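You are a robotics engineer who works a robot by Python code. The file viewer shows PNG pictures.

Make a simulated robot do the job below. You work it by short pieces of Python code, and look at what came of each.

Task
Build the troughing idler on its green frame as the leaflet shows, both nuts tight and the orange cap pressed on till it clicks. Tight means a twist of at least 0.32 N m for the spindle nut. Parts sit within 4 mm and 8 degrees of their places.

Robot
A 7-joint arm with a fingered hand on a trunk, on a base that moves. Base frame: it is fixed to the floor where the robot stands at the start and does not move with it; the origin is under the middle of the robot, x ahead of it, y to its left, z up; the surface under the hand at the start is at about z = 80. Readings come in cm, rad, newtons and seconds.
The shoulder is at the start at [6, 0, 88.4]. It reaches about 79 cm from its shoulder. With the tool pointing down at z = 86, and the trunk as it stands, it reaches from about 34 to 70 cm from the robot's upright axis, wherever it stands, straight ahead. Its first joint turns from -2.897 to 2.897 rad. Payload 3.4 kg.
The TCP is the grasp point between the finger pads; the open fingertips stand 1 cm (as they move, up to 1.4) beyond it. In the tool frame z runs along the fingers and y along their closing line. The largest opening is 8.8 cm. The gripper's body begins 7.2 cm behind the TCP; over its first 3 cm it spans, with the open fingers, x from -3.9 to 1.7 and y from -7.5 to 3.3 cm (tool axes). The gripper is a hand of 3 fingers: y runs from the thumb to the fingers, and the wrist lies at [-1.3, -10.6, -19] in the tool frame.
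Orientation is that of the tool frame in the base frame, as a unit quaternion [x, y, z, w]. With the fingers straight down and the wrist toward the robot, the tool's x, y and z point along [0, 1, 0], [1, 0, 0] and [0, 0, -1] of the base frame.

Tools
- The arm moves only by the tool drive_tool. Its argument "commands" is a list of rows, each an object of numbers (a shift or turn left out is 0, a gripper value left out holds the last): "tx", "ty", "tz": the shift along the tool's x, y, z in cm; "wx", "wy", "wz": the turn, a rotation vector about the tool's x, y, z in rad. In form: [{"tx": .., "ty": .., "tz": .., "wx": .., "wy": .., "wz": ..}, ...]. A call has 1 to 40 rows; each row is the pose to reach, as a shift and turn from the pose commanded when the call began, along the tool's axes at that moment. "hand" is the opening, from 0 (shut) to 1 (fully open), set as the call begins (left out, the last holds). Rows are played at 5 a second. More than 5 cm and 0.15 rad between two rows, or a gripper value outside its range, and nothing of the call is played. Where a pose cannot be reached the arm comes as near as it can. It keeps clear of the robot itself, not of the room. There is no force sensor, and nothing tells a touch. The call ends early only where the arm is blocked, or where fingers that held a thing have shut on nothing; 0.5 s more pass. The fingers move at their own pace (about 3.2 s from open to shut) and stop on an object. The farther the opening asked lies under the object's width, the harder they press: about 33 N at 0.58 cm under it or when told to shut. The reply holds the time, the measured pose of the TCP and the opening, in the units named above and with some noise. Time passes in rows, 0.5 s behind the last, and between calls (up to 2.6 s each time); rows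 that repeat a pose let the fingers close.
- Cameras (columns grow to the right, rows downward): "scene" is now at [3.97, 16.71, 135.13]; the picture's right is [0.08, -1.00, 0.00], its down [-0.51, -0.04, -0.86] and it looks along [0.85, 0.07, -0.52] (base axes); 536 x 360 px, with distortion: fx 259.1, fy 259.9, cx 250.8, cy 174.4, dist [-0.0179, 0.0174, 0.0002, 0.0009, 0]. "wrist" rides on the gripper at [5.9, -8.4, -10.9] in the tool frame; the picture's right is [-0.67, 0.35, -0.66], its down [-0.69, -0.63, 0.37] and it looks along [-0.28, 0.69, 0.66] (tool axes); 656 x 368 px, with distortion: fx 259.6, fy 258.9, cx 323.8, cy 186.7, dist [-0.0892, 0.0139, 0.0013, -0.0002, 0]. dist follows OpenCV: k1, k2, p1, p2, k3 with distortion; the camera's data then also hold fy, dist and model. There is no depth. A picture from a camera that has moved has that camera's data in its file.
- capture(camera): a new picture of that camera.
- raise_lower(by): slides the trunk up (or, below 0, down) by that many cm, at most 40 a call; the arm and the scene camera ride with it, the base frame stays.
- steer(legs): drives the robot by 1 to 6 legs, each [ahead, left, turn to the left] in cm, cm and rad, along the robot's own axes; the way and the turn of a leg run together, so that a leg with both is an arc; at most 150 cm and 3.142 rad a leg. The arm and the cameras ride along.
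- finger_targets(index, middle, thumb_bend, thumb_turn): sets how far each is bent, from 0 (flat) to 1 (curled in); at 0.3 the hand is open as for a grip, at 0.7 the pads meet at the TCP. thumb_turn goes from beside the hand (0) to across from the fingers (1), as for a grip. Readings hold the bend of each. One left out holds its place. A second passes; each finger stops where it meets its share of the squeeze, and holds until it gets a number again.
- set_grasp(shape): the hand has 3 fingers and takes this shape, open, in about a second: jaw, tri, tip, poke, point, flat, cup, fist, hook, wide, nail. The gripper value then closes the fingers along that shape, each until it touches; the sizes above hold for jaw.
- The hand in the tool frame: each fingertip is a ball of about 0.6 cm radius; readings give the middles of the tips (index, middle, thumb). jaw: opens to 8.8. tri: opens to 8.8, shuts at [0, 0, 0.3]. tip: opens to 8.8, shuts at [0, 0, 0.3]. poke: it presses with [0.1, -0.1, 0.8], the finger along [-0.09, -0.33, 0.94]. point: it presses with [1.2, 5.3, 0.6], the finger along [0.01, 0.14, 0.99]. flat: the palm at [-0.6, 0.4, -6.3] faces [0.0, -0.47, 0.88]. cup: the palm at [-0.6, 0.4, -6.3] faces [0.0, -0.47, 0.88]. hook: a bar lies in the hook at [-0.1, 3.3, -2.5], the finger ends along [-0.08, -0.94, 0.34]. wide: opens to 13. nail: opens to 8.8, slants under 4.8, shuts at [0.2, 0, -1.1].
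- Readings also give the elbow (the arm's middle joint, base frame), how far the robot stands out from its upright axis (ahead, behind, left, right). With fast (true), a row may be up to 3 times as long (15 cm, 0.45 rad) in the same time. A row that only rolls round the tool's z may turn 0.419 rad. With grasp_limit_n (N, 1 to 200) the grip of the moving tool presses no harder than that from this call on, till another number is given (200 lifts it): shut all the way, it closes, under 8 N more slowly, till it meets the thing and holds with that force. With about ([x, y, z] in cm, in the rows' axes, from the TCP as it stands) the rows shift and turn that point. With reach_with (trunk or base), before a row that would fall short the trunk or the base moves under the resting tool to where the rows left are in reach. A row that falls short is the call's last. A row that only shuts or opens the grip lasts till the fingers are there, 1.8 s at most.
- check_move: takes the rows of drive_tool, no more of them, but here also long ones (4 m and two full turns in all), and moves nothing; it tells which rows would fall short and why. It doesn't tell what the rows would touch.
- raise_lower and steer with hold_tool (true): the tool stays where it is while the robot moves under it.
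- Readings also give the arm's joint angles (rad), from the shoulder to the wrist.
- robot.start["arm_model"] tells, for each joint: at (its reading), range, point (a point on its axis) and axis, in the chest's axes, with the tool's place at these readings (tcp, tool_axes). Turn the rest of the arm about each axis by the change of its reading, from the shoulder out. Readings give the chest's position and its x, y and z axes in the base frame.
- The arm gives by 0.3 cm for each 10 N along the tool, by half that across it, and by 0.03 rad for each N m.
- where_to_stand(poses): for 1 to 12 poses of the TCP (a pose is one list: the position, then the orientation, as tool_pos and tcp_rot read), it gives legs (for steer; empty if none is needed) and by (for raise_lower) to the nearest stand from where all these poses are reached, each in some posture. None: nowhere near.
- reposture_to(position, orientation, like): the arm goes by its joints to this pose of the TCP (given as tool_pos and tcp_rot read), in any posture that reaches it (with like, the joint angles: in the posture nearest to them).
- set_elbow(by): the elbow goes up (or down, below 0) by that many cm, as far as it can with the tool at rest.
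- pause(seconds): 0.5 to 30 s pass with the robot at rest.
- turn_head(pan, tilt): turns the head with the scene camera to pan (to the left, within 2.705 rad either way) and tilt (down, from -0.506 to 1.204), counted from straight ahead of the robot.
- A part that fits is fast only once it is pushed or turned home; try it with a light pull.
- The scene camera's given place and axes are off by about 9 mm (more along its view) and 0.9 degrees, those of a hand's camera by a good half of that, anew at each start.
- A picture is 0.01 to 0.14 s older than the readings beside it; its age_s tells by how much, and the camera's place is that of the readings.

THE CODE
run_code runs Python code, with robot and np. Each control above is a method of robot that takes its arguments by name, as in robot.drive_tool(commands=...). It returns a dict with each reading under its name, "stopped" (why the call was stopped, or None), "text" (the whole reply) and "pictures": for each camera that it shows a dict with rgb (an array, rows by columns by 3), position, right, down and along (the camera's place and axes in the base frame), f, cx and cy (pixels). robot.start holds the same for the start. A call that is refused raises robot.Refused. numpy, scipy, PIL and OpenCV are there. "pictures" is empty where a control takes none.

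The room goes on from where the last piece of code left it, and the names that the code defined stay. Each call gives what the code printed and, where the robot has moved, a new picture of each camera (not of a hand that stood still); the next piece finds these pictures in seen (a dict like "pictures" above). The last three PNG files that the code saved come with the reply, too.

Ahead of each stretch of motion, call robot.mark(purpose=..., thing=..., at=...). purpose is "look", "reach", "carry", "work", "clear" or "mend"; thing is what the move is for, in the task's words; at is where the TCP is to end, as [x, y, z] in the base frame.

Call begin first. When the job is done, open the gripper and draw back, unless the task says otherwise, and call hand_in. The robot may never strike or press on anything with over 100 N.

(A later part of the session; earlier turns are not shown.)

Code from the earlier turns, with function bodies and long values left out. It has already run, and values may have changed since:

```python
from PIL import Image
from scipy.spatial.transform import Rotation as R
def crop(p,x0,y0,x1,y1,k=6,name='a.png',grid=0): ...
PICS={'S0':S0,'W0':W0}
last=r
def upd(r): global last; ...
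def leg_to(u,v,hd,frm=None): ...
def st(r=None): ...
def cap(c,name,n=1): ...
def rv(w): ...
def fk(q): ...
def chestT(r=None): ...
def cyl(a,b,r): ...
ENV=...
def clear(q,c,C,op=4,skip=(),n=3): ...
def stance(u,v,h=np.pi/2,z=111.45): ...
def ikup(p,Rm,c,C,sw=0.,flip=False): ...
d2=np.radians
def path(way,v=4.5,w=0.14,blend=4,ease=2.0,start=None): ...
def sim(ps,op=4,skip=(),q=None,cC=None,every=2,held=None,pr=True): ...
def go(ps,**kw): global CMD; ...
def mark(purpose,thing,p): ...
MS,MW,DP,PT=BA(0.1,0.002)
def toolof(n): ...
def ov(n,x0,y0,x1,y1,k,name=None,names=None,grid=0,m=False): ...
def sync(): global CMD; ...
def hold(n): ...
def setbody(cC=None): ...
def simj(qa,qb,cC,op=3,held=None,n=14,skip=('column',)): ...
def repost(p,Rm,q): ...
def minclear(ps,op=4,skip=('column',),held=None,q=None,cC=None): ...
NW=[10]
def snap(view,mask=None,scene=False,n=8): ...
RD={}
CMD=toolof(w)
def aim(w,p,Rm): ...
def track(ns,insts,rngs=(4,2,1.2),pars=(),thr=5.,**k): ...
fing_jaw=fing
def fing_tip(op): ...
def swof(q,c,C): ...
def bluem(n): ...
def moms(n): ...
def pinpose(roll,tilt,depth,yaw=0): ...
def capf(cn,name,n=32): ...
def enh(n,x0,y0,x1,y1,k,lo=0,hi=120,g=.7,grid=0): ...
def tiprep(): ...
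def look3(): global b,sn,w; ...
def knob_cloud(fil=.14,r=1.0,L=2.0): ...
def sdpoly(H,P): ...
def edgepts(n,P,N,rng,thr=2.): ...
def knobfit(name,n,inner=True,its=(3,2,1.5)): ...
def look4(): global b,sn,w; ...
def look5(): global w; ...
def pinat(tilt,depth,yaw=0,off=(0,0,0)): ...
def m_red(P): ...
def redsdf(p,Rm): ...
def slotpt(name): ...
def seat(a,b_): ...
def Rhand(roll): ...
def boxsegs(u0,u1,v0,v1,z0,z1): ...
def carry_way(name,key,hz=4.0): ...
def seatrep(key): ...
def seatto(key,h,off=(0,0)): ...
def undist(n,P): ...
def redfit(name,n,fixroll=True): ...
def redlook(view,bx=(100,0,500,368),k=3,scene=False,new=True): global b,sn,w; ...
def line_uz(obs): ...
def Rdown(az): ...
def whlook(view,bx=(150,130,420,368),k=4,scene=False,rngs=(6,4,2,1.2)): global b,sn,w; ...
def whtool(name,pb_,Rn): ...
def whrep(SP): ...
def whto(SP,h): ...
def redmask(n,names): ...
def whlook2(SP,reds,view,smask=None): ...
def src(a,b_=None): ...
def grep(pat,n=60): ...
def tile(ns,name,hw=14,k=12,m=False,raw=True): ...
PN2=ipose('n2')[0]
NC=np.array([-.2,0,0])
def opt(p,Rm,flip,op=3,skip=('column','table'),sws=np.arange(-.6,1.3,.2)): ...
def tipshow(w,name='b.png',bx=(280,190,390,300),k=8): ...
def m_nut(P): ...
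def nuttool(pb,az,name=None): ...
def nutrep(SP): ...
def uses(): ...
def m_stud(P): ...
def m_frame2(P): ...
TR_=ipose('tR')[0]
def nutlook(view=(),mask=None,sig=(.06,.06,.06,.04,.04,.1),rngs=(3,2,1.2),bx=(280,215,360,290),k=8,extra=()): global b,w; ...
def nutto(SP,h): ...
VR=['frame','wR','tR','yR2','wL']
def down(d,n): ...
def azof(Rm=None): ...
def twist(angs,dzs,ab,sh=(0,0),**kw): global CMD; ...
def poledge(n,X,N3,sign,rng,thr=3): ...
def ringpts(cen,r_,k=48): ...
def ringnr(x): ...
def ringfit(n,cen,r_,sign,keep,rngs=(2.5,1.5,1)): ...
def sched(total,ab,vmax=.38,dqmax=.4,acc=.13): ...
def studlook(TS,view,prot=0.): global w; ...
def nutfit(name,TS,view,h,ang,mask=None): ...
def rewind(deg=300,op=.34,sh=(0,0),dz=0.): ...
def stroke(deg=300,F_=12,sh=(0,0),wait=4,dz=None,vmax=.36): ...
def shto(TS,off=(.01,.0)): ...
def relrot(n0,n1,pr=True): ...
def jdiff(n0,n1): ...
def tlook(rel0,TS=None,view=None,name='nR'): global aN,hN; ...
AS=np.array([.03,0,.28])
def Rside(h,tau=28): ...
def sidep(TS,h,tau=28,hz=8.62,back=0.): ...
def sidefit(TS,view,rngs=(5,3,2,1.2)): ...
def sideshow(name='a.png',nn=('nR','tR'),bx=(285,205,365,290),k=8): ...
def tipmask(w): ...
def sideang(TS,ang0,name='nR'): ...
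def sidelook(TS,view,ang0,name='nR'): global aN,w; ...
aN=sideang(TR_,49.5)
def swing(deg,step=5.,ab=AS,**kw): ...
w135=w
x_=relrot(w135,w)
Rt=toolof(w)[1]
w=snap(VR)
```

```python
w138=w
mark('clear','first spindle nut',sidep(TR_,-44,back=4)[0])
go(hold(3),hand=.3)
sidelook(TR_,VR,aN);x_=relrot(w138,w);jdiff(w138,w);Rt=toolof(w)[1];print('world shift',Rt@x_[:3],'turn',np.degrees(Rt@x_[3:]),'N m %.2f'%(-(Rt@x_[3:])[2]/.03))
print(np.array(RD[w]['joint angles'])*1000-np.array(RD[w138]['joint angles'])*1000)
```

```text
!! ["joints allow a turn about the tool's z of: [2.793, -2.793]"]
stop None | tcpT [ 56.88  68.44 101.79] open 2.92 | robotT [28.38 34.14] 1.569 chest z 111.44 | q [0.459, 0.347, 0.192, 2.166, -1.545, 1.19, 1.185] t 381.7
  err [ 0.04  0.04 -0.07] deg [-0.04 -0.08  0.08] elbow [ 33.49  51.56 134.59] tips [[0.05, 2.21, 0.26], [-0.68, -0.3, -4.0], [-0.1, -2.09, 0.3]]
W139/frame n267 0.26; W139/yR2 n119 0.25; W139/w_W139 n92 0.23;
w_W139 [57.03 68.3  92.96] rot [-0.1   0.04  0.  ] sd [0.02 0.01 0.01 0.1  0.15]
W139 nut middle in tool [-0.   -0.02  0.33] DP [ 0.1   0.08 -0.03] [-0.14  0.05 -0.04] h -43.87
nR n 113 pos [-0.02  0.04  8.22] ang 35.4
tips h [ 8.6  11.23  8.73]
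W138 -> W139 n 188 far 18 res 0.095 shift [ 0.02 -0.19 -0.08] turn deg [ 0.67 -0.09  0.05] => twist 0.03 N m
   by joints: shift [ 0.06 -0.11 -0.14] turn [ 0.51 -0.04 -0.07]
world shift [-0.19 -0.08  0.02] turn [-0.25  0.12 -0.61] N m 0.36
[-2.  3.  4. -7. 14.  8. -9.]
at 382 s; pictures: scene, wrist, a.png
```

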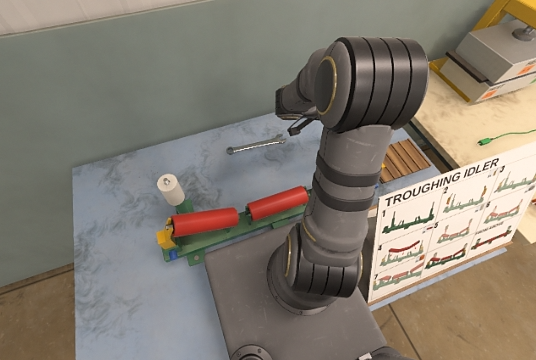

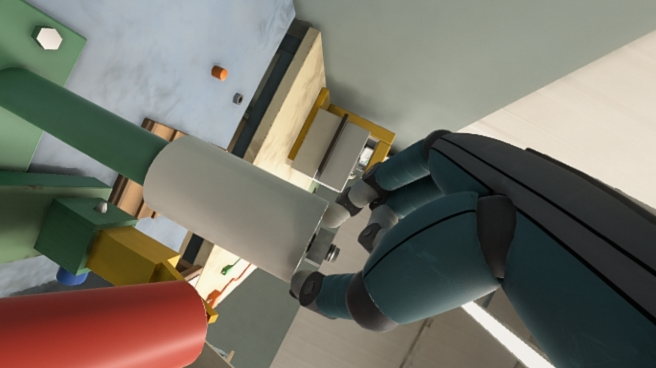

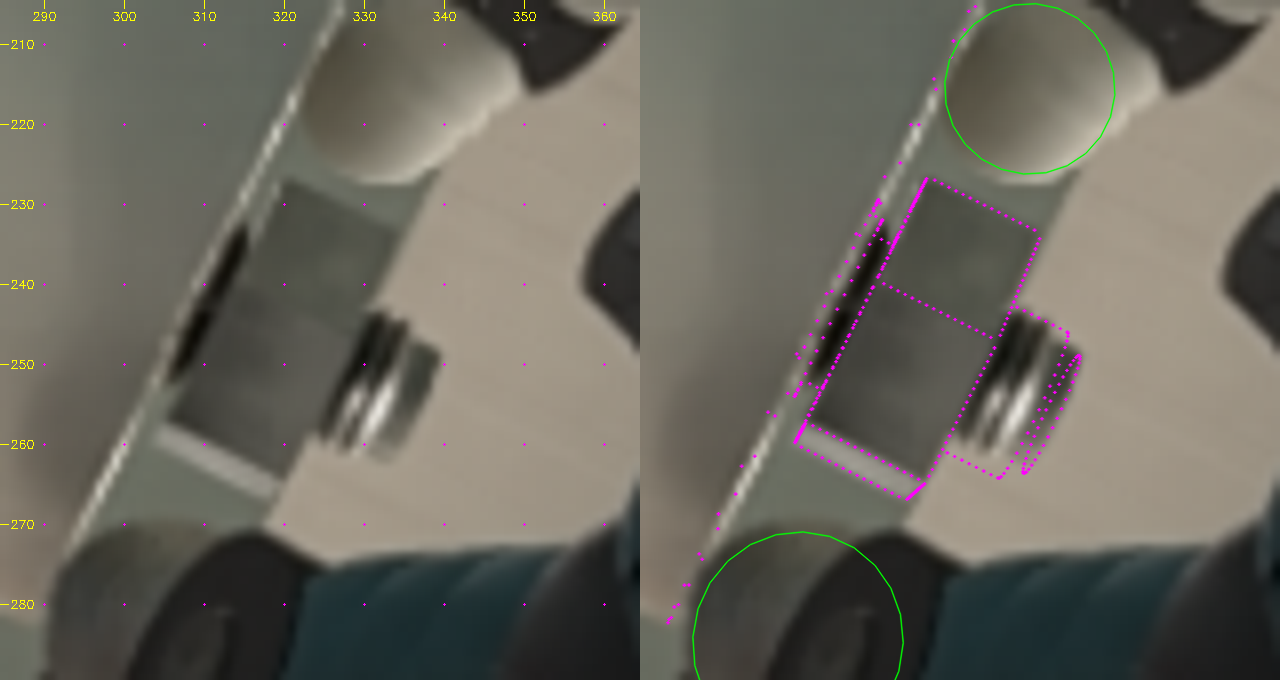

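```python
def swingp(deg,n,push,ab=AS,**kw):
    "swing clockwise while easing forward along the fingers"
    p0,R0=CMD;pv=p0+R0@ab;ps=[]
    for i in range(n): R1=rv([0,0,-d2(deg)*(i+1)/n])@R0;ps.append((pv-R1@(ab-[0,0,push*min(1,(i+1)/2)]),R1))
    go(ps,**kw);print('   cmd h %.2f'%(azof()-90),last['bend'])
mark('work','first spindle nut',sidep(TR_,-48)[0])
swing(-19,6.5)
go(hold(5),hand=0,grasp_limit_n=200)
swingp(23,4,.5)
sidelook(TR_,VR,aN-3)
```

```text
!! ["joints allow a turn about the tool's z of: [1.92, -3.84]"]
stop None | tcpT [ 56.69  68.3  101.83] open 2.7 | robotT [28.38 34.14] 1.569 chest z 111.44 | q [0.494, 0.169, 0.159, 2.426, -1.911, 0.96, 1.307] t 382.8
  err [-0.12 -0.03 -0.03] deg [ 0.17 -0.1   0.19] elbow [ 31.99  47.45 136.27] tips [[0.05, 1.96, 0.29], [-0.68, -0.3, -4.0], [-0.06, -2.02, 0.33]]
   cmd h -24.98 [0.57, 0.93, 0.59, 1.0]
!! ["joints allow a turn about the tool's z of: [1.92, -3.84]"]
stop None | tcpT [ 56.74  68.31 101.79] open 0.83 | robotT [28.38 34.14] 1.569 chest z 111.44 | q [0.496, 0.171, 0.159, 2.424, -1.911, 0.958, 1.309] t 385.0
  err [-0.07 -0.03 -0.07] deg [ 0.17 -0.1   0.19] elbow [ 31.61  47.24 136.36] tips [[0.0, 1.09, 0.34], [-0.72, -0.3, -4.88], [0.07, -1.09, 0.15]]
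!! ["joints allow a turn about the tool's z of: [2.443, -2.618]"]
stop None | tcpT [ 56.9   68.51 101.74] open 0.93 | robotT [28.39 34.15] 1.569 chest z 111.17 | q [0.442, 0.379, 0.173, 2.121, -1.503, 1.222, 1.183] t 386.4
  err [-0.26  0.43  0.11] deg [ 0.4  -0.07  0.94] elbow [ 33.21  52.11 134.62] tips [[0.04, 0.93, 0.24], [-0.67, -0.21, -4.91], [-0.36, -1.3, 0.27]]
   cmd h -47.98 [0.68, 1.0, 0.65, 1.0]
W140/frame n268 0.24; W140/yR2 n139 0.31; W140/w_W140 n99 0.29;
w_W140 [57.03 68.3  92.99] rot [0.02 0.02 0.  ] sd [0.02 0.01 0.01 0.09 0.15]
W140 nut middle in tool [-0.02 -0.2   0.24] DP [ 0.1   0.01 -0.15] [-0.19  0.08 -0.16] h -47.04
nR n 84 pos [-0.    0.05  8.21] ang 36.2
tips h [ 8.57 11.59  8.9 ]
at 386 s; pictures: scene, wrist, a.png
```

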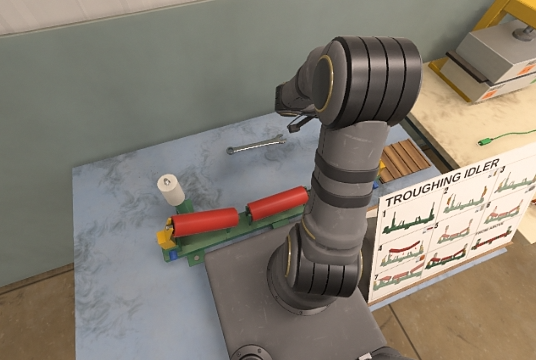

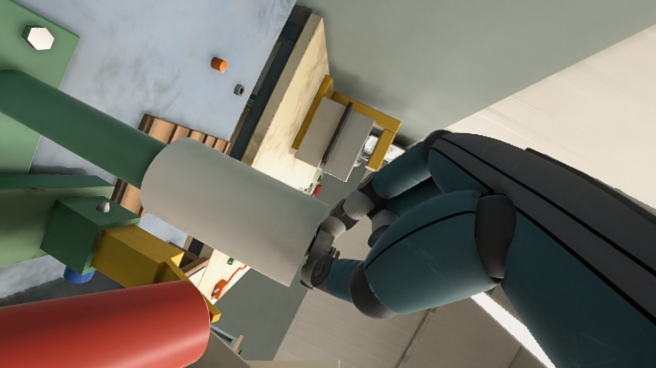

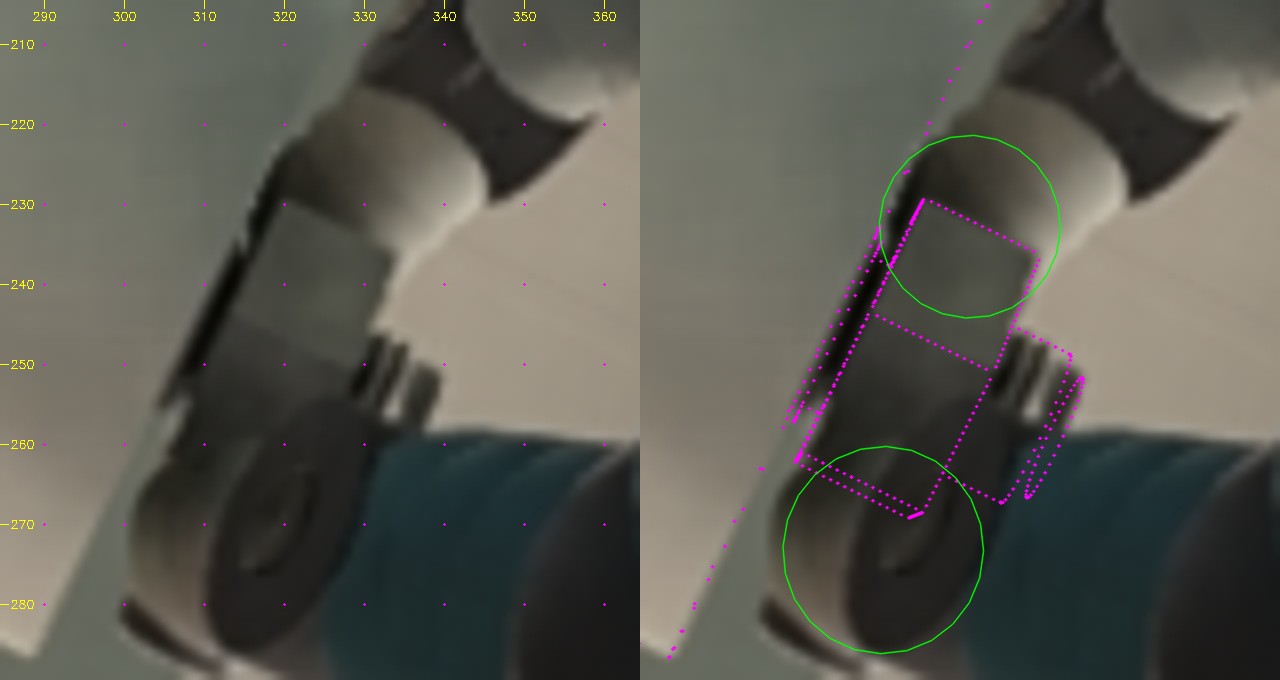

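```python
w140=w
mark('clear','first spindle nut',sidep(TR_,-48,back=4)[0])
go([(CMD[0]-CMD[1][:,2]*d_,CMD[1]) for d_ in(.4,.55,.6)],hand=.36)
sidelook(TR_,VR,aN);ENV['nR']=cyl(TR_+[0,0,8],TR_+[0,0,9.1],1.)
fing=fing_jaw;res=[]
for u_ in(27,28.4,29.5):
  for v_ in(34.1,35,36,37):
    for z_ in(111.3,109.3):
      cc_,CC_=stance(u_,v_,z=z_);setbody((cc_,CC_));best=None
      for az in(-5,5,15,25,40,55):
        for t_ in(0,3):
          Rg=Rdown(az)@rv([-d2(t_),0,0]);gp=PN2+[0,0,.9]-Rg@NC
          for sw in(0,.5,1,1.4):
            q,L=ikup(gp,Rg,cc_,CC_,sw,False)
            if L<56.8:
                cl=clear(q,cc_,CC_,3,('column','table'),1)[0];k_=(cl[0]-.1*t_,az,t_,sw,round(L,1),cl)
                if best is None or k_>best: best=k_
      print(u_,v_,z_,best)
setbody();c,C=chestT()
```

```text
!! ["joints allow a turn about the tool's z of: [2.443, -2.618]"]
stop None | tcpT [ 56.79  68.5  101.7 ] open 3.41 | robotT [28.39 34.14] 1.569 chest z 111.31 | q [0.44, 0.384, 0.175, 2.105, -1.478, 1.236, 1.164] t 387.6
  err [-0.01  0.02 -0.21] deg [-0.1   0.11 -0.01] elbow [ 33.58  52.37 134.14] tips [[0.01, 2.66, 0.26], [-0.64, -0.39, -4.33], [0.0, -2.24, 0.38]]
W141/frame n261 0.24; W141/yR2 n135 0.22; W141/w_W141 n97 0.24;
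w_W141 [57.04 68.31 92.96] rot [-0.02  0.07  0.  ] sd [0.02 0.01 0.01 0.1  0.15]
W141 nut middle in tool [ 0.09 -0.04  0.37] DP [0.08 0.03 0.01] [-0.17  0.09 -0.08] h -47.97
nR n 39 pos [0.01 0.06 8.09] ang 37.7
tips h [ 8.72 11.44  8.7 ]
27 34.1 111.3 None
27 34.1 109.3 None
27 35 111.3 None
27 35 109.3 (0.3999999999999999, 25, 3, 0.5, np.float64(56.7), (0.7, 'spR', 'fore'))
27 36 111.3 (0.7, 25, 3, 0.5, np.float64(56.6), (1.0, 'spR', 'fore'))
27 36 109.3 (1.9000000000000001, 40, 3, 0.5, np.float64(56.6), (2.2, 'wR', 'fore'))
27 37 111.3 (2.2, 40, 3, 0.5, np.float64(56.5), (2.5, 'cream', 'fing'))
27 37 109.3 (1.9999999999999998, 40, 3, 0.5, np.float64(56.1), (2.3, 'nR', 'fore'))
28.4 34.1 111.3 (0.8999999999999999, 25, 3, 0.5, np.float64(56.5), (1.2, 'leaf', 'upper'))
28.4 34.1 109.3 (0.8999999999999999, 25, 3, 0.5, np.float64(56.1), (1.2, 'spR', 'fore'))
28.4 35 111.3 (1.3, 25, 3, 0.5, np.float64(56.0), (1.6, 'leaf', 'upper'))
28.4 35 109.3 (1.5, 25, 0, 0.5, np.float64(56.5), (1.5, 'spR', 'fore'))
28.4 36 111.3 (1.9, 25, 0, 0.5, np.float64(56.3), (1.9, 'leaf', 'upper'))
28.4 36 109.3 (1.8, 40, 0, 0.5, np.float64(56.2), (1.8, 'leaf', 'upper'))
28.4 37 111.3 (2.2, 25, 0, 0.5, np.float64(55.8), (2.2, 'cream', 'fing'))
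28.4 37 109.3 (2.3, 40, 0, 0.5, np.float64(55.7), (2.3, 'leaf', 'upper'))
29.5 34.1 111.3 (1.3, 40, 0, 1, np.float64(56.6), (1.3, 'leaf', 'upper'))
29.5 34.1 109.3 (1.0999999999999999, 55, 3, 1, np.float64(56.5), (1.4, 'leaf', 'upper'))
29.5 35 111.3 (1.1, 15, 0, 0.5, np.float64(56.2), (1.1, 'leaf', 'upper'))
29.5 35 109.3 (1.3, 25, 0, 0.5, np.float64(55.6), (1.3, 'leaf', 'upper'))
29.5 36 111.3 (1.7, 15, 0, 0.5, np.float64(55.7), (1.7, 'leaf', 'upper'))
29.5 36 109.3 (1.8, 25, 0, 0.5, np.float64(55.0), (1.8, 'leaf', 'upper'))
29.5 37 111.3 (2.2, 25, 0, 0.5, np.float64(54.8), (2.2, 'cream', 'fing'))
29.5 37 109.3 (2.2, 25, 0, 0.5, np.float64(54.5), (2.2, 'cream', 'fing'))
at 388 s; pictures: scene, wrist, a.png
```

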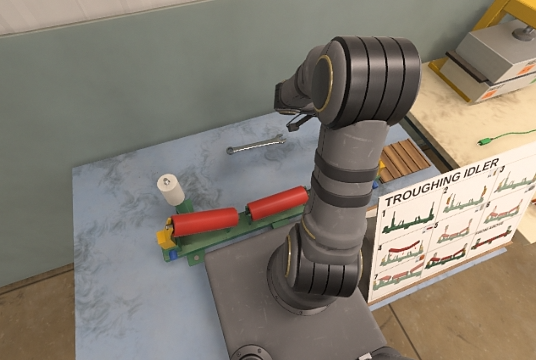

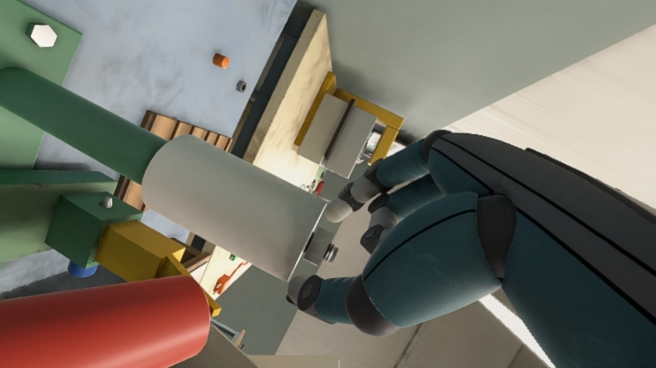

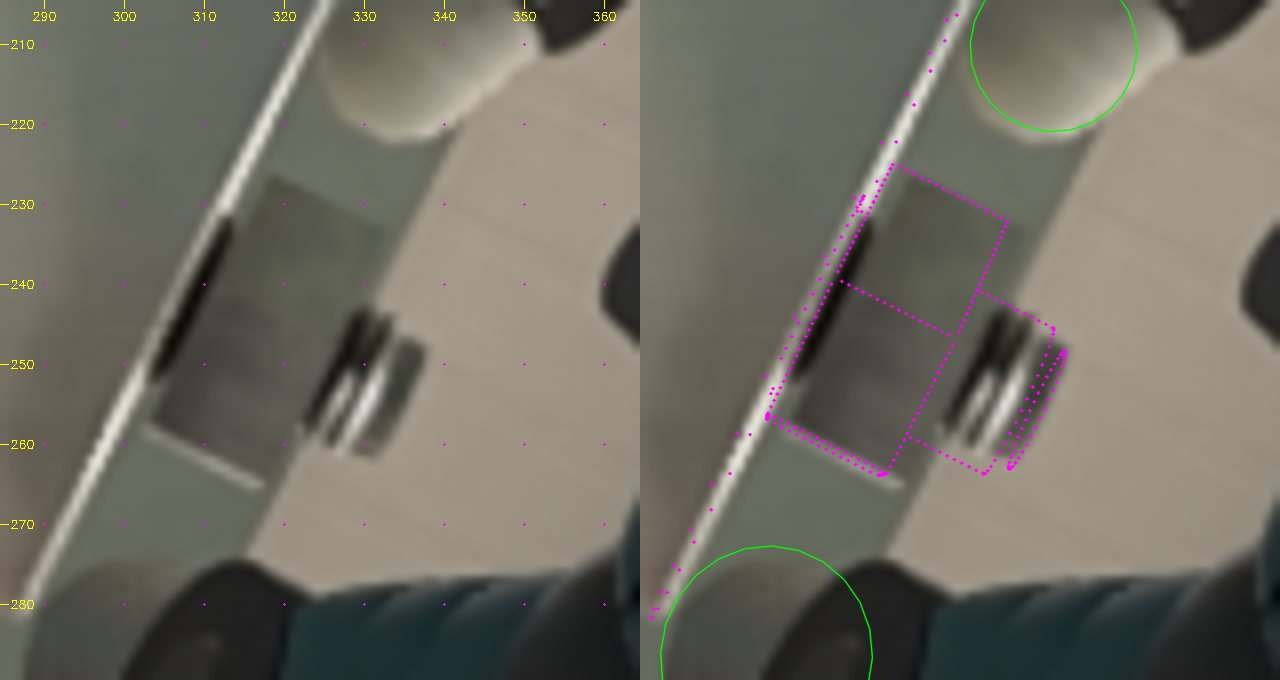

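```python
grep(r'leg_to\(',30)
print(last['stands out'])
Image.fromarray(np.vstack([np.hstack([PICS['W115']['rgb'],PICS['W127']['rgb']]),np.hstack([PICS['W123']['rgb'],PICS['W109']['rgb']])])).save('a.png')
cap('scene','S141',8);crop(PICS['S141'],0,0,536,360,2,'b.png')
```

```text
code6 7 def leg_to(u,v,hd,frm=None):
code6 27 lg=leg_to(30,-7,0);print(lg)
code8 1 lg=leg_to(68,-6,0);print(lg)
code19 1 l1=leg_to(34,-8,0); g=B([34,-8,0]); l2=leg_to(19,7,np.pi/2,frm=(g[0],g[1],th))
code22 1 lg=leg_to(18.3,29.5,np.pi/2);print(lg)
code35 4 upd(robot.steer(legs=[leg_to(13,11,np.pi/2)]));st();sync();setbody()
code53 4     upd(robot.steer(legs=[leg_to(18.3,31,np.pi/2)]));st();sync();setbody()
code55 2 upd(robot.steer(legs=[leg_to(18.3,30.7,np.pi/2)]));st();sync();setbody()
code73 6     upd(robot.steer(legs=[leg_to(*ST,np.pi/2)]));st();sync();setbody()
code126 0 r=upd(robot.steer(legs=[leg_to(*ST,np.pi/2)]));st();sync();setbody()
[44.5, 26.6, 26.7, 31.0]
at 388 s; pictures: a.png, b.png
```

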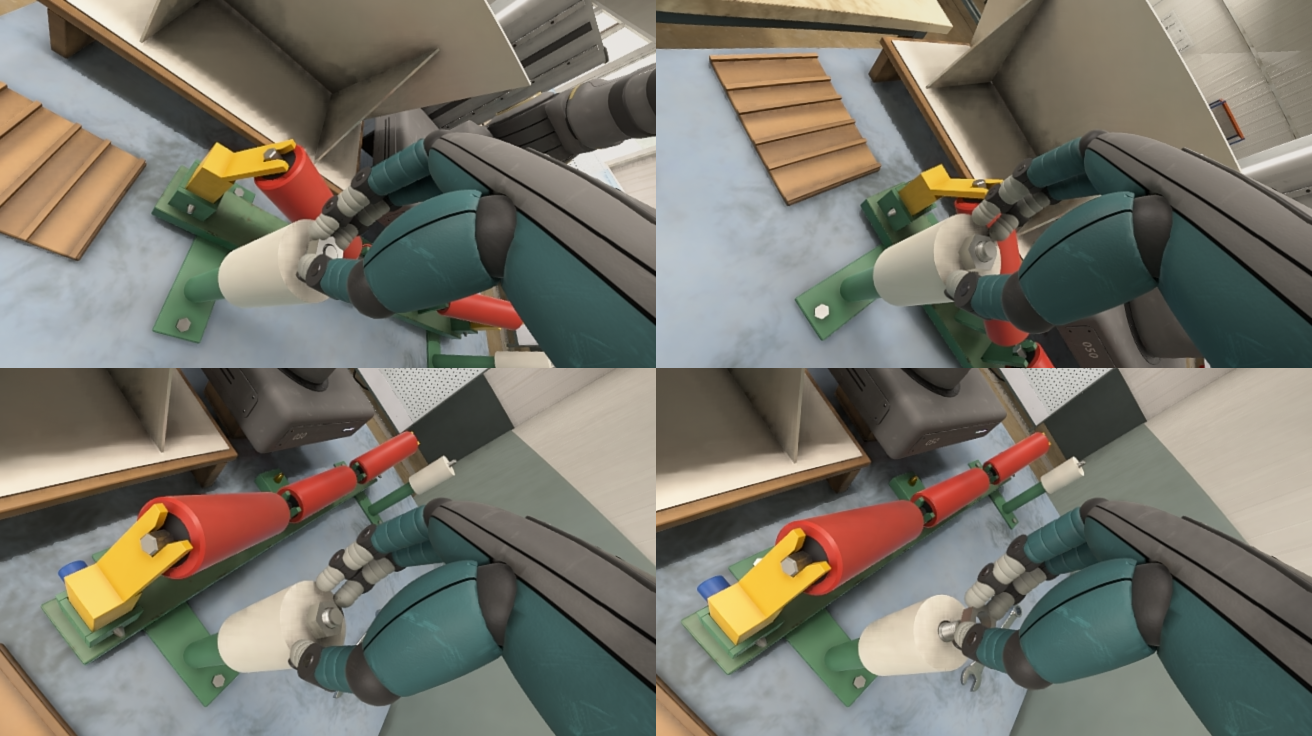

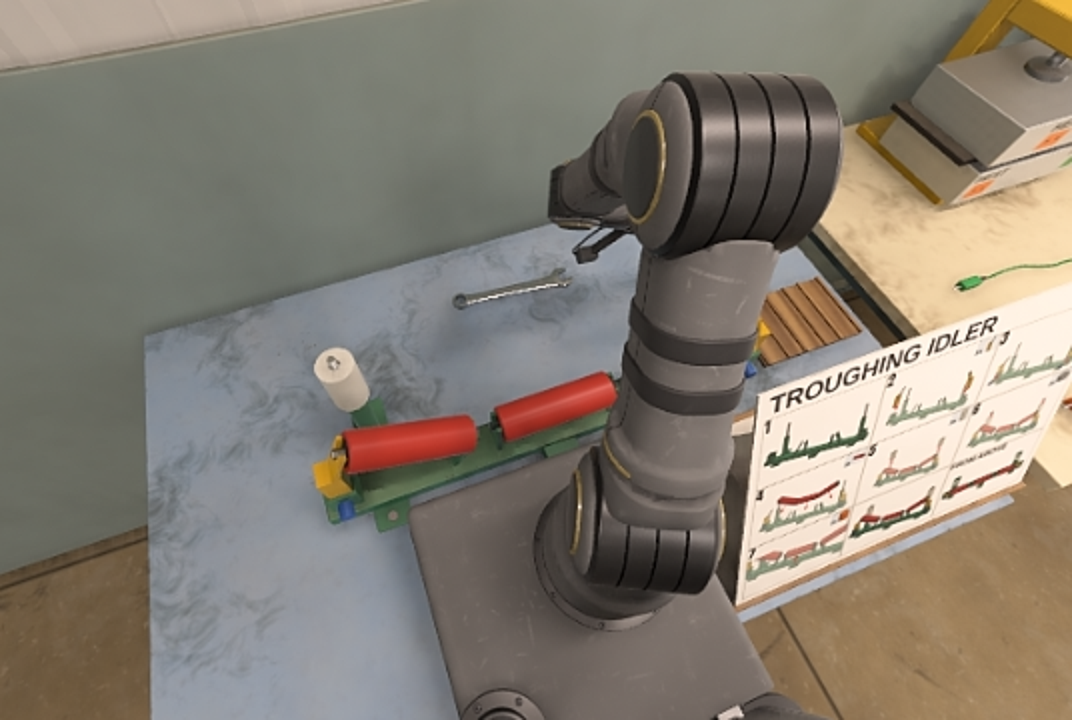

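```python
fing=fing_tip
way=[(CMD[0]-CMD[1][:,2]*1.5+[0,0,2.5],CMD[1]),(TR_+[3,5,14.5],Rside(-50,60)),(np.array([71,76.5,103.]),Rdown(40))]
psA=path(way,v=3.5,w=.145,blend=2,ease=2);qe=sim(psA,3.4,('column',),every=2);print(swof(qe,c,C))
fing=fing_jaw
cC2=stance(28.7,36.2,z=111.3);setbody(cC2);p_,R_,_,_=fk(qe);st0=(cC2[0]+cC2[1]@p_,cC2[1]@R_)
for az in(30,40):
  for t_ in(0,2):
    Rg=Rdown(az)@rv([-d2(t_),0,0]);gp=PN2+[0,0,.9]-Rg@[-.35,0,0]
    ps=path([(gp+[-1,-.5,8],Rg),(gp,Rg)],v=3,start=st0);m=minclear(ps,3,('column','table'),q=qe,cC=cC2);print(az,t_,m,swof(m['q'],*cC2)[0])
    print('    ',[(sw,clear(ikup(gp,Rg,*cC2,sw)[0],*cC2,3,('column','table','cream'),1)[0][:2]) for sw in(0,.2,.4,.6,.8,1.)])
setbody()
```

```text
0 [ 56.39  68.94 103.39] [ 0.43  0.35  0.19  2.09 -1.45  1.25  1.12] e0.0 dq0.05 [(1.2, 'nR', 'tip'), (1.3, 'spR', 'tip')] 
2 [ 57.52  70.95 106.02] [ 0.51  0.24  0.19  2.   -1.3   1.09  1.  ] e0.0 dq0.11 [(2.7, 'spR', 'tip'), (3.1, 'nR', 'tip')] 
4 [ 59.45  72.73 107.13] [ 0.63  0.19  0.18  1.91 -1.08  0.88  0.87] e0.0 dq0.12 [(4.3, 'spR', 'tip'), (4.6, 'nR', 'tip')] 
6 [ 63.99  74.42 105.83] [ 0.79  0.27  0.16  1.78 -0.8   0.63  0.66] e0.0 dq0.15 [(6.0, 'wR', 'tip'), (6.3, 'nR', 'tip')] 
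8 [ 69.6   76.08 103.57] [ 1.06  0.46  0.28  1.58 -0.4   0.49  0.28] e0.0 dq0.20 [(6.9, 'leaf', 'upper'), (9.7, 'wR', 'fing')] 
9 [ 71.   76.5 103. ] [ 1.14  0.53  0.33  1.51 -0.31  0.49  0.2 ] e0.0 dq0.09 [(6.1, 'leaf', 'upper'), (10.8, 'wR', 'fing')] 
(np.float64(-0.17113666046852058), array([ 42.68,  47.98, 132.19]))
30 0 {'arm': (-0.9, 'leaf', 'upper', 9), 'held': (99,), 'e': np.float64(0.01), 'dq': np.float64(0.11), 'q': array([ 1.08,  1.4 ,  0.18,  0.71, -0.38,  0.41,  0.24])} -0.186061956339682
     [(0, (-0.2, 'leaf')), (0.2, (0.6, 'leaf')), (0.4, (1.3, 'leaf')), (0.6, (2.0, 'spR')), (0.8, (1.0, 'spR')), (1.0, (-0.0, 'spR'))]
30 2 {'arm': (-0.8, 'leaf', 'upper', 9), 'held': (99,), 'e': np.float64(0.0), 'dq': np.float64(0.1), 'q': array([ 1.07,  1.36,  0.15,  0.79, -0.39,  0.33,  0.28])} -0.15488094214443254
     [(0, (-0.2, 'leaf')), (0.2, (0.7, 'leaf')), (0.4, (1.5, 'leaf')), (0.6, (1.9, 'spR')), (0.8, (0.8, 'spR')), (1.0, (-0.3, 'spR'))]
40 0 {'arm': (-2.1, 'leaf', 'upper', 8), 'held': (99,), 'e': np.float64(0.0), 'dq': np.float64(0.12), 'q': array([ 1.17,  1.43,  0.37,  0.67, -0.36,  0.44, -0.09])} -0.37220636444677135
     [(0, (-0.5, 'leaf')), (0.2, (0.2, 'leaf')), (0.4, (0.9, 'leaf')), (0.6, (1.6, 'leaf')), (0.8, (1.8, 'spR')), (1.0, (0.8, 'spR'))]
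40 2 {'arm': (-2.2, 'leaf', 'upper', 9), 'held': (99,), 'e': np.float64(0.01), 'dq': np.float64(0.11), 'q': array([ 1.19,  1.4 ,  0.36,  0.75, -0.37,  0.36, -0.07])} -0.3660021892765736
     [(0, (-0.5, 'leaf')), (0.2, (0.2, 'leaf')), (0.4, (1.0, 'leaf')), (0.6, (1.8, 'leaf')), (0.8, (1.6, 'spR')), (1.0, (0.5, 'spR'))]
at 388 s; pictures: none, as the robot has not moved
```

```python
fing=fing_tip
way=[(CMD[0]-CMD[1][:,2]*1.5+[0,0,2.5],CMD[1]),(TR_+[1,4,16],Rside(-50,50))]
psA=path(way,v=3,w=.145,blend=2,ease=2);qe=sim(psA,3.4,('column',),every=3)
fing=fing_jaw;setbody(cC2)
Rg=Rdown(35)@rv([-d2(1),0,0]);gp=PN2+[0,0,.9]-Rg@[-.35,0,0]
qb,L=ikup(gp+[-1,-.5,10],Rg,*cC2,.6);print(qb,L);simj(qe,qb,cC2,op=8.8,n=8)
q2=sim(path([(gp+[0,0,2],Rg),(gp,Rg)],v=2,start=(gp+[-1,-.5,10],Rg)),3,('column','table'),q=qb,cC=cC2);print(swof(q2,*cC2))
setbody()
```

```text
0 [ 56.45  68.88 103.18] [ 0.43  0.35  0.19  2.09 -1.45  1.25  1.12] e0.0 dq0.04 [(1.0, 'nR', 'tip'), (1.2, 'spR', 'tip')] 
3 [ 57.65  71.77 108.29] [ 0.55  0.19  0.2   1.94 -1.18  1.04  0.9 ] e0.0 dq0.11 [(5.0, 'spR', 'tip'), (5.5, 'nR', 'tip')] 
4 [ 58.    72.24 108.94] [ 0.57  0.17  0.19  1.91 -1.11  1.    0.86] e0.0 dq0.06 [(5.7, 'spR', 'tip'), (6.2, 'nR', 'tip')] 
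[ 0.69  1.16 -0.66  1.    1.05  0.57 -0.6 ] 53.4306303738542
0.00 [ 58.05  74.24 108.91] z [ 0.41 -0.49 -0.77] y [ 0.76  0.64 -0.  ] [(6.2, 'spR', 'tip'), (6.6, 'nR', 'tip')] 
0.12 [ 59.32  73.55 104.41] z [ 0.19 -0.53 -0.83] y [ 0.8   0.57 -0.18] [(2.7, 'spR', 'tip'), (2.9, 'nR', 'tip')] 
0.25 [ 60.74  73.64 100.74] z [-0.01 -0.5  -0.87] y [ 0.79  0.53 -0.31] [(0.5, 'wR', 'tip'), (1.0, 'nR', 'tip')] 
0.38 [62.83 74.3  97.79] z [-0.14 -0.42 -0.89] y [ 0.78  0.51 -0.37] [(1.0, 'wR', 'tip'), (2.7, 'nR', 'tip')] 
0.50 [65.8  75.19 95.45] z [-0.22 -0.32 -0.92] y [ 0.78  0.51 -0.37] [(3.6, 'wR', 'tip'), (5.3, 'spR', 'tip')] 
0.62 [69.59 76.04 93.65] z [-0.23 -0.22 -0.95] y [ 0.79  0.53 -0.32] [(5.6, 'leaf', 'upper'), (7.1, 'wR', 'tip')] 
0.75 [73.9  76.67 92.33] z [-0.19 -0.12 -0.97] y [ 0.81  0.54 -0.23] [(4.7, 'leaf', 'upper'), (9.5, 'wR', 'cam')] 
0.88 [78.34 77.12 91.45] z [-0.1  -0.05 -0.99] y [ 0.82  0.56 -0.11] [(4.0, 'leaf', 'upper'), (8.6, 'cream', 'tip')] 
1.00 [82.48 77.52 90.87] z [ 0.01  0.01 -1.  ] y [0.82 0.57 0.02] [(3.4, 'leaf', 'upper'), (5.7, 'cream', 'tip')] 
0 [82.6  77.56 90.07] [ 0.7   1.18 -0.66  0.99  1.05  0.56 -0.6 ] e0.0 dq0.02 [(3.2, 'leaf', 'upper'), (6.6, 'cream', 'tip')] 
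2 [83.02 77.76 86.74] [ 0.73  1.27 -0.63  0.92  1.07  0.52 -0.6 ] e0.0 dq0.05 [(2.7, 'leaf', 'upper'), (4.6, 'cream', 'fing')] 
4 [83.39 77.95 83.41] [ 0.77  1.37 -0.62  0.82  1.08  0.5  -0.58] e0.0 dq0.05 [(2.3, 'leaf', 'upper'), (2.6, 'cream', 'fing')] 
6 [83.5 78.  80.9] [ 0.79  1.45 -0.62  0.74  1.08  0.48 -0.57] e0.0 dq0.03 [(2.1, 'leaf', 'upper'), (2.2, 'spR', 'fore')] 
(np.float64(0.6278369707497342), array([ 48.74,  59.32, 111.62]))
at 388 s; pictures: none, as the robot has not moved
```

```python
fing=fing_tip
way=[(CMD[0]-CMD[1][:,2]*1.5+[0,0,2.5],CMD[1]),(TR_+[3,5,14.5],Rside(-55,60)),(np.array([70,75.5,103.]),Rdown(25))]
psA=path(way,v=3.5,w=.145,blend=2,ease=2);m=minclear(psA[1:],3.4);print(m);assert m['arm'][0]>1.2 and m['e']<.05
fing=fing_jaw;setbody(cC2);simj(m['q'],qb,cC2,op=8.8,n=5);setbody()
mark('reach','second spindle nut',gp)
go(psA)
upd(robot.set_grasp(shape='jaw'))
r=upd(robot.steer(legs=[leg_to(28.7,36.1,np.pi/2)]));st();sync();setbody();c,C=chestT();print(r['stopped'],c)
qb,L=ikup(gp+[-1,-.5,10],Rg,c,C,.6);print(qb,L);simj(np.array(last['joint angles']),qb,(c,C),op=8.8,n=5)
print([(sw,round(ikup(gp,Rg,c,C,sw)[1],1),clear(ikup(gp,Rg,c,C,sw)[0],c,C,3,('column','table','cream'),1)[0][:2]) for sw in(.4,.5,.6,.7,.8)])
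```

```text
{'arm': (2.4, 'spR', 'tip', 0), 'held': (99,), 'e': np.float64(0.01), 'dq': np.float64(0.13), 'q': array([ 0.98,  0.46,  0.2 ,  1.59, -0.55,  0.53,  0.69])}
0.00 [ 70.03  77.53 102.97] z [-0. -0. -1.] y [ 0.91  0.42 -0.  ] [(6.4, 'leaf', 'upper'), (8.4, 'wR', 'tip')] 
0.20 [72.53 76.18 98.94] z [-0.11 -0.   -0.99] y [ 0.91  0.39 -0.1 ] [(5.5, 'leaf', 'upper'), (9.5, 'wR', 'fing')] 
0.40 [75.08 75.31 95.67] z [-0.15  0.01 -0.99] y [ 0.91  0.39 -0.14] [(4.6, 'leaf', 'upper'), (11.0, 'wR', 'cam')] 
0.60 [77.75 75.06 93.25] z [-0.15  0.01 -0.99] y [ 0.9   0.42 -0.13] [(3.9, 'leaf', 'upper'), (9.9, 'cream', 'tip')] 
0.80 [80.35 75.69 91.69] z [-0.09  0.01 -1.  ] y [ 0.88  0.48 -0.07] [(3.5, 'leaf', 'upper'), (7.2, 'cream', 'tip')] 
1.00 [82.48 77.52 90.87] z [ 0.01  0.01 -1.  ] y [0.82 0.57 0.02] [(3.4, 'leaf', 'upper'), (5.7, 'cream', 'tip')] 
!! ["joints allow a turn about the tool's z of: [1.396, -1.745]"]
stop None | tcpT [ 69.93  75.33 102.82] open 3.28 | robotT [28.38 34.14] 1.569 chest z 111.26 | q [1.014, 0.471, 0.234, 1.587, -0.569, 0.531, 0.71] t 390.4
  err [-0.07 -0.17 -0.18] deg [ 0.41  0.27 -0.25] elbow [ 40.68  48.63 133.01] tips [[0.02, 2.24, 0.33], [-0.83, -0.36, -3.98], [0.0, -2.24, 0.38]]
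stop None | tcpT [ 70.34  77.59 102.72] open 8.18 | robotT [29.01 36.28] 1.574 chest z 111.24 | q [1.014, 0.471, 0.232, 1.588, -0.569, 0.531, 0.71] t 392.4
None [ 29.    36.34 111.24]
[ 0.68  1.14 -0.67  1.03  1.06  0.56 -0.62] 53.09949586742437
0.00 [ 70.44  77.62 102.75] z [-0.  0. -1.] y [ 0.91  0.42 -0.  ] [(6.0, 'leaf', 'upper'), (8.8, 'wR', 'tip')] 
0.20 [72.69 76.22 98.58] z [-0.11 -0.   -0.99] y [ 0.91  0.39 -0.11] [(5.2, 'leaf', 'upper'), (9.6, 'wR', 'fing')] 
0.40 [75.04 75.33 95.24] z [-0.17  0.01 -0.99] y [ 0.91  0.39 -0.15] [(4.3, 'leaf', 'upper'), (10.9, 'wR', 'cam')] 
0.60 [77.61 75.07 92.83] z [-0.16  0.01 -0.99] y [ 0.9   0.42 -0.14] [(3.7, 'leaf', 'upper'), (9.7, 'cream', 'tip')] 
0.80 [80.23 75.68 91.4 ] z [-0.1   0.01 -1.  ] y [ 0.87  0.48 -0.08] [(3.3, 'leaf', 'upper'), (7.0, 'cream', 'tip')] 
1.00 [82.48 77.52 90.87] z [ 0.01  0.01 -1.  ] y [0.82 0.57 0.02] [(3.4, 'leaf', 'upper'), (5.7, 'cream', 'tip')] 
[(0.4, np.float64(55.4), (1.2, 'leaf')), (0.5, np.float64(55.4), (1.6, 'leaf')), (0.6, np.float64(55.4), (2.0, 'leaf')), (0.7, np.float64(55.4), (1.9, 'spR')), (0.8, np.float64(55.4), (1.4, 'spR'))]
at 392 s; pictures: scene, wrist
```

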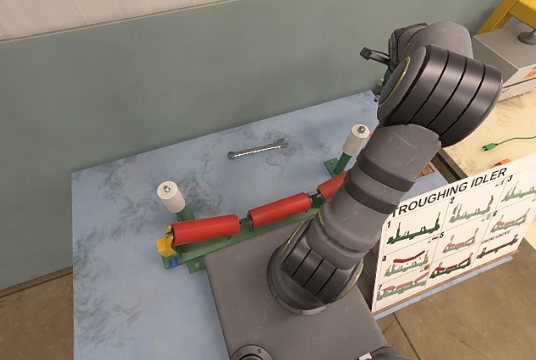

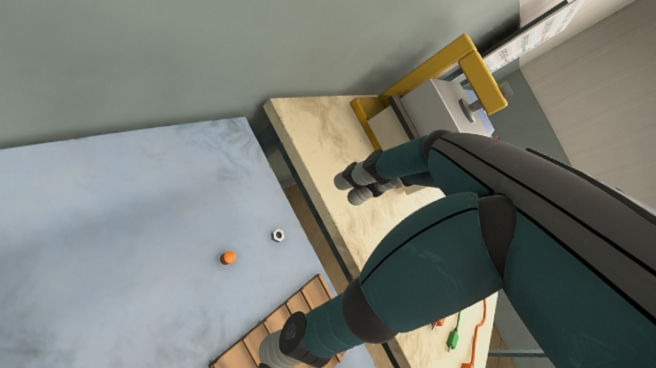

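```python
w=snap(['n2']);w142=w
qb,L=ikup(gp+[-1,-.5,10],Rg,c,C,.62)
repost(gp+[-1,-.5,10],Rg,qb);c,C=chestT();print(swof(np.array(last['joint angles']),c,C))
w=snap(['n2'],scene=True);capf('wrist',w,16);track([w],[],(4,3,2,1.2),thr=3);print(w,DP[w])
psA=path([aim(w,gp+[0,0,1.4],Rg)],v=1.3,ease=2.5);print(len(psA),minclear(psA,5,('column','table')))
crop(PICS['S%d'%NW[0]],260,60,480,280,5,'a.png')
```

```text
stop None | tcpT [82.49 77.46 90.74] open 8.18 | robotT [29.01 36.28] 1.574 chest z 111.24 | q [0.698, 1.148, -0.649, 1.007, 1.025, 0.565, -0.586] t 397.6
(np.float64(0.5847398885094394), array([ 46.67,  60.14, 119.43]))
W143/n2 n83 0.17;
W143 [ 0.02 -0.02 -0.01 -0.   -0.   -0.  ]
9 {'arm': (2.0, 'cream', 'fing', 7), 'held': (99,), 'e': np.float64(0.0), 'dq': np.float64(0.04), 'q': array([ 0.77,  1.38, -0.59,  0.82,  1.07,  0.47, -0.6 ])}
at 400 s; pictures: scene, wrist, a.png
```

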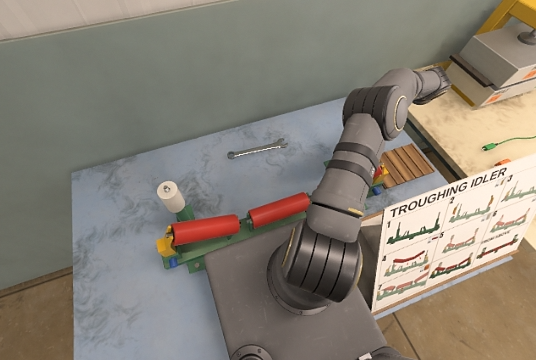

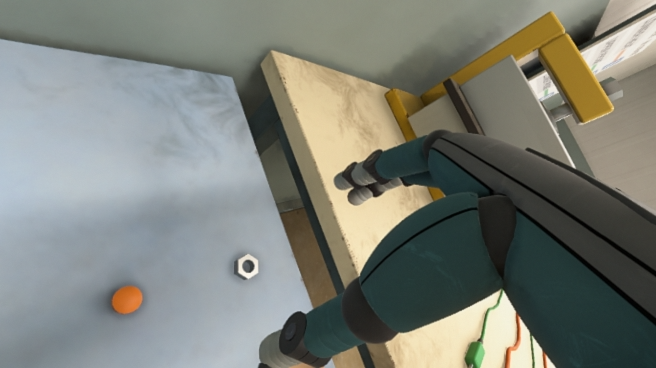

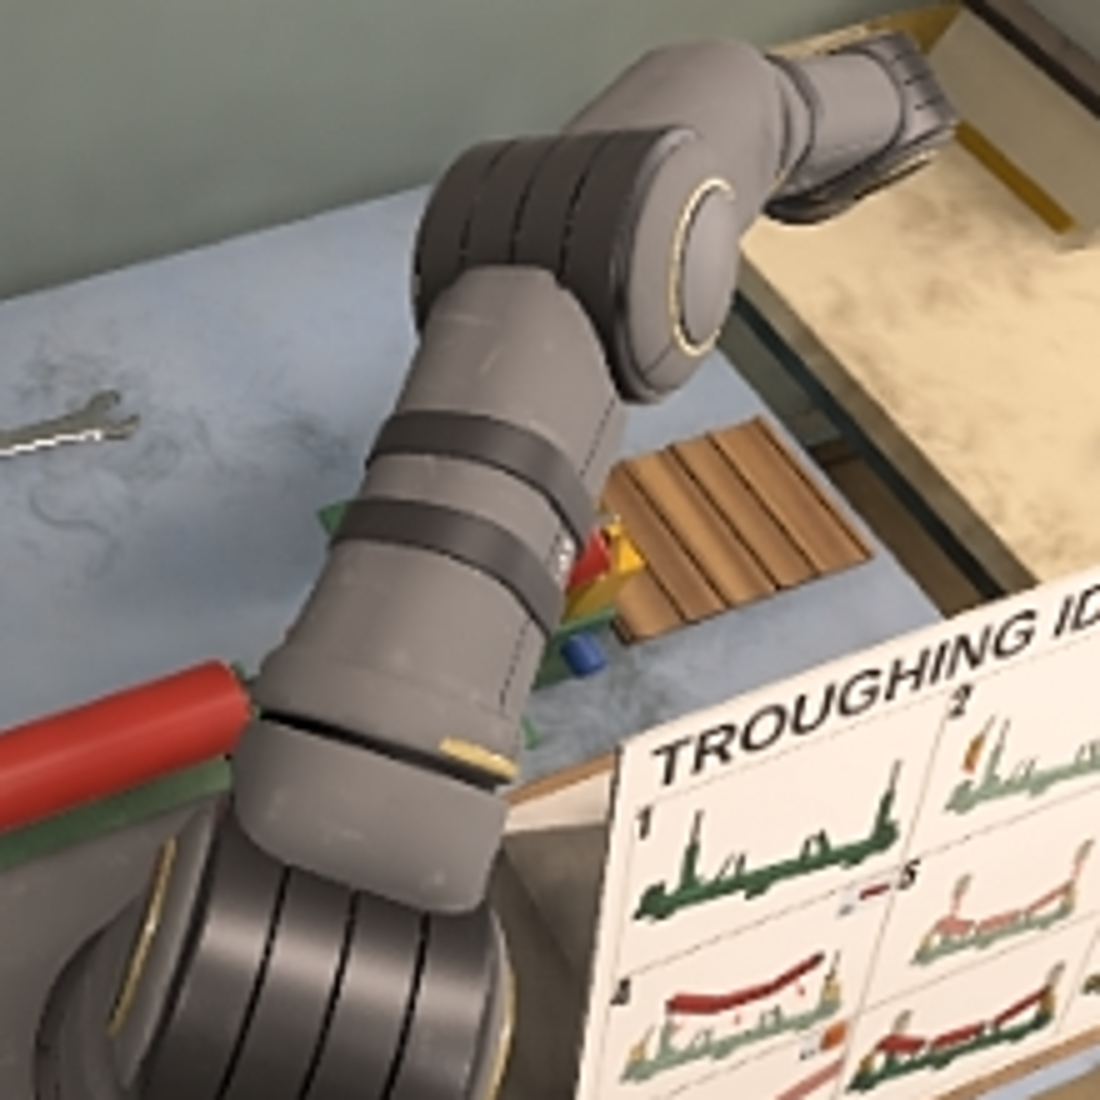

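```python
w143=w
psA=path([aim(w,gp+[0,0,1.4],Rg)],v=1.15,ease=2.5)
go(psA,hand=.31);print(swof(np.array(last['joint angles']),c,C),clear(np.array(last['joint angles']),c,C,3,('column','table')))
w=snap(['n2'],scene=True);capf('wrist',w,16);track([w],[],(4,3,2,1.2),thr=3);print(w,DP[w]);pt,Rt=toolof(w);print('tool-gp',pt-gp,np.degrees(R.from_matrix(Rt@Rg.T).as_rotvec()));print('tips z',(pt+np.array(last['fingertips'])@Rt.T)[:,2]-80)
ov(w,240,180,400,330,5,'a.png',m=True)
```

```text
!! ["joints allow a turn about the tool's z of: [0.698, -0.349]"]
stop None | tcpT [83.31 78.11 82.36] open 2.82 | robotT [29.01 36.28] 1.574 chest z 111.24 | q [0.773, 1.389, -0.588, 0.805, 1.038, 0.473, -0.564] t 404.1
  err [-0.08  0.07  0.17] deg [-0.25 -0.29 -0.07] elbow [ 48.56  59.68 113.23] tips [[0.56, 1.92, 0.26], [-0.95, 2.02, 0.35], [0.03, -2.03, 0.16]]
(np.float64(0.5891548738476338), array([ 48.7 ,  59.79, 113.14])) [(2.0, 'leaf', 'upper'), (2.5, 'cream', 'fing'), (3.3, 'spR', 'fore')]
W144/n2 n93 0.23;
W144 [ 0.08 -0.12 -0.   -0.   -0.   -0.  ]
tool-gp [-0.09  0.07  1.43] [-0.14 -0.13 -0.29]
tips z [2.1  2.02 2.13]
at 404 s; pictures: scene, wrist, a.png
```

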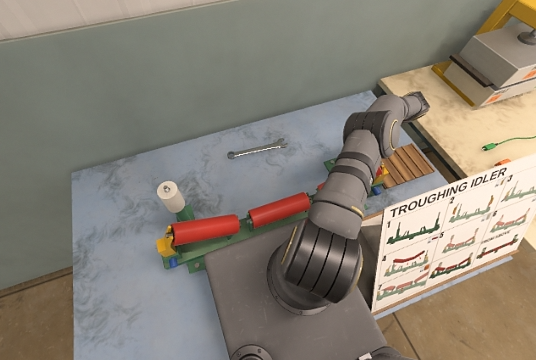

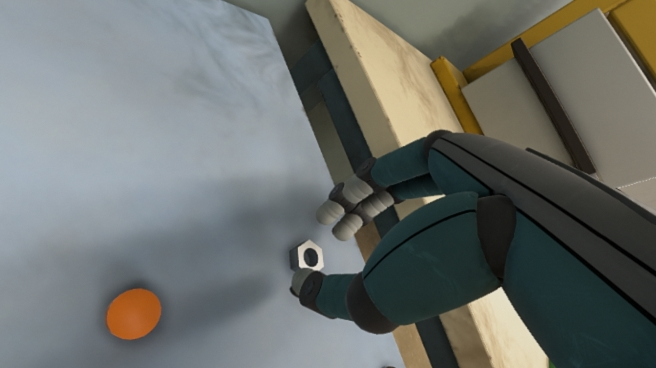

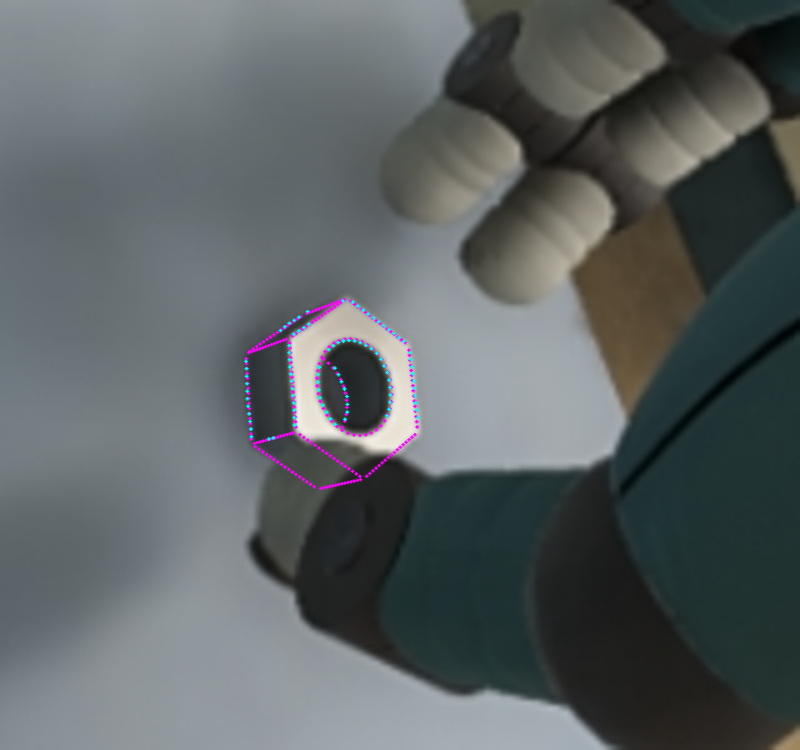

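```python
w144=w
Rg=Rdown(41)@rv([-d2(.7),0,0]);gp=PN2+[0,0,.9]-Rg@[-.27,0,0]
ps=path([aim(w,gp,Rg)],v=.5,ease=1.5);m=minclear(ps,3,('column','table'));print(m);assert m['arm'][0]>1 and m['e']<.05
go(ps)
w=snap(['n2']);capf('wrist',w,16);track([w],[],(3,2,1.2),thr=3);pt,Rt=toolof(w);print('tool-gp',pt-gp,'nut in tool',Rt.T@(PN2-pt));print('tips z',(pt+np.array(last['fingertips'])@Rt.T)[:,2]-80);w145=w
assert np.abs(pt-gp).max()<.3
go([(CMD[0]+(gp-pt)*.7,CMD[1])]*6,hand=0,grasp_limit_n=10)
w=snap([]);capf('wrist',w,24);DP[w]=DP[w145].copy();x_=relrot(w145,w)
a_=PICS[w]['fl'];g_=(255*(np.clip(a_/200,0,1))**.6).astype(np.uint8);crop(g_,295,222,350,272,18,'a.png',5)
```

```text
{'arm': (1.2, 'leaf', 'upper', 3), 'held': (99,), 'e': np.float64(0.0), 'dq': np.float64(0.06), 'q': array([ 0.85,  1.43, -0.5 ,  0.73,  1.06,  0.5 , -0.74])}
!! ["joints allow a turn about the tool's z of: [0.698, -0.175]"]
stop None | tcpT [83.54 77.89 80.98] open 2.82 | robotT [29.01 36.28] 1.574 chest z 111.24 | q [0.857, 1.438, -0.506, 0.71, 1.051, 0.515, -0.721] t 405.3
  err [0.03 0.01 0.21] deg [-0.04 -0.04  0.12] elbow [ 49.65  58.19 111.82] tips [[0.56, 1.92, 0.26], [-0.95, 2.02, 0.35], [0.03, -2.03, 0.16]]
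W145/n2 n124 0.16;
tool-gp [ 0.06 -0.08  0.09] nut in tool [-0.18 -0.    0.99]
tips z [0.76 0.67 0.8 ]
!! ["joints allow a turn about the tool's z of: [0.873, -0.175]"]
stop None | tcpT [83.49 77.92 80.96] open 1.11 | robotT [29.01 36.28] 1.574 chest z 111.24 | q [0.857, 1.44, -0.506, 0.709, 1.051, 0.515, -0.721] t 407.8
  err [ 0.02 -0.02  0.26] deg [ 0.07 -0.05  0.12] elbow [ 49.65  58.19 111.82] tips [[0.5, 0.51, 0.18], [-0.9, 1.04, 0.32], [0.03, -1.35, 0.22]]
W145 -> W146 n 85 far 0 res 0.081 shift [ 0.04 -0.05 -0.01] turn deg [ 0.07  0.07 -0.1 ] => twist -0.06 N m
at 408 s; pictures: scene, wrist, a.png
```

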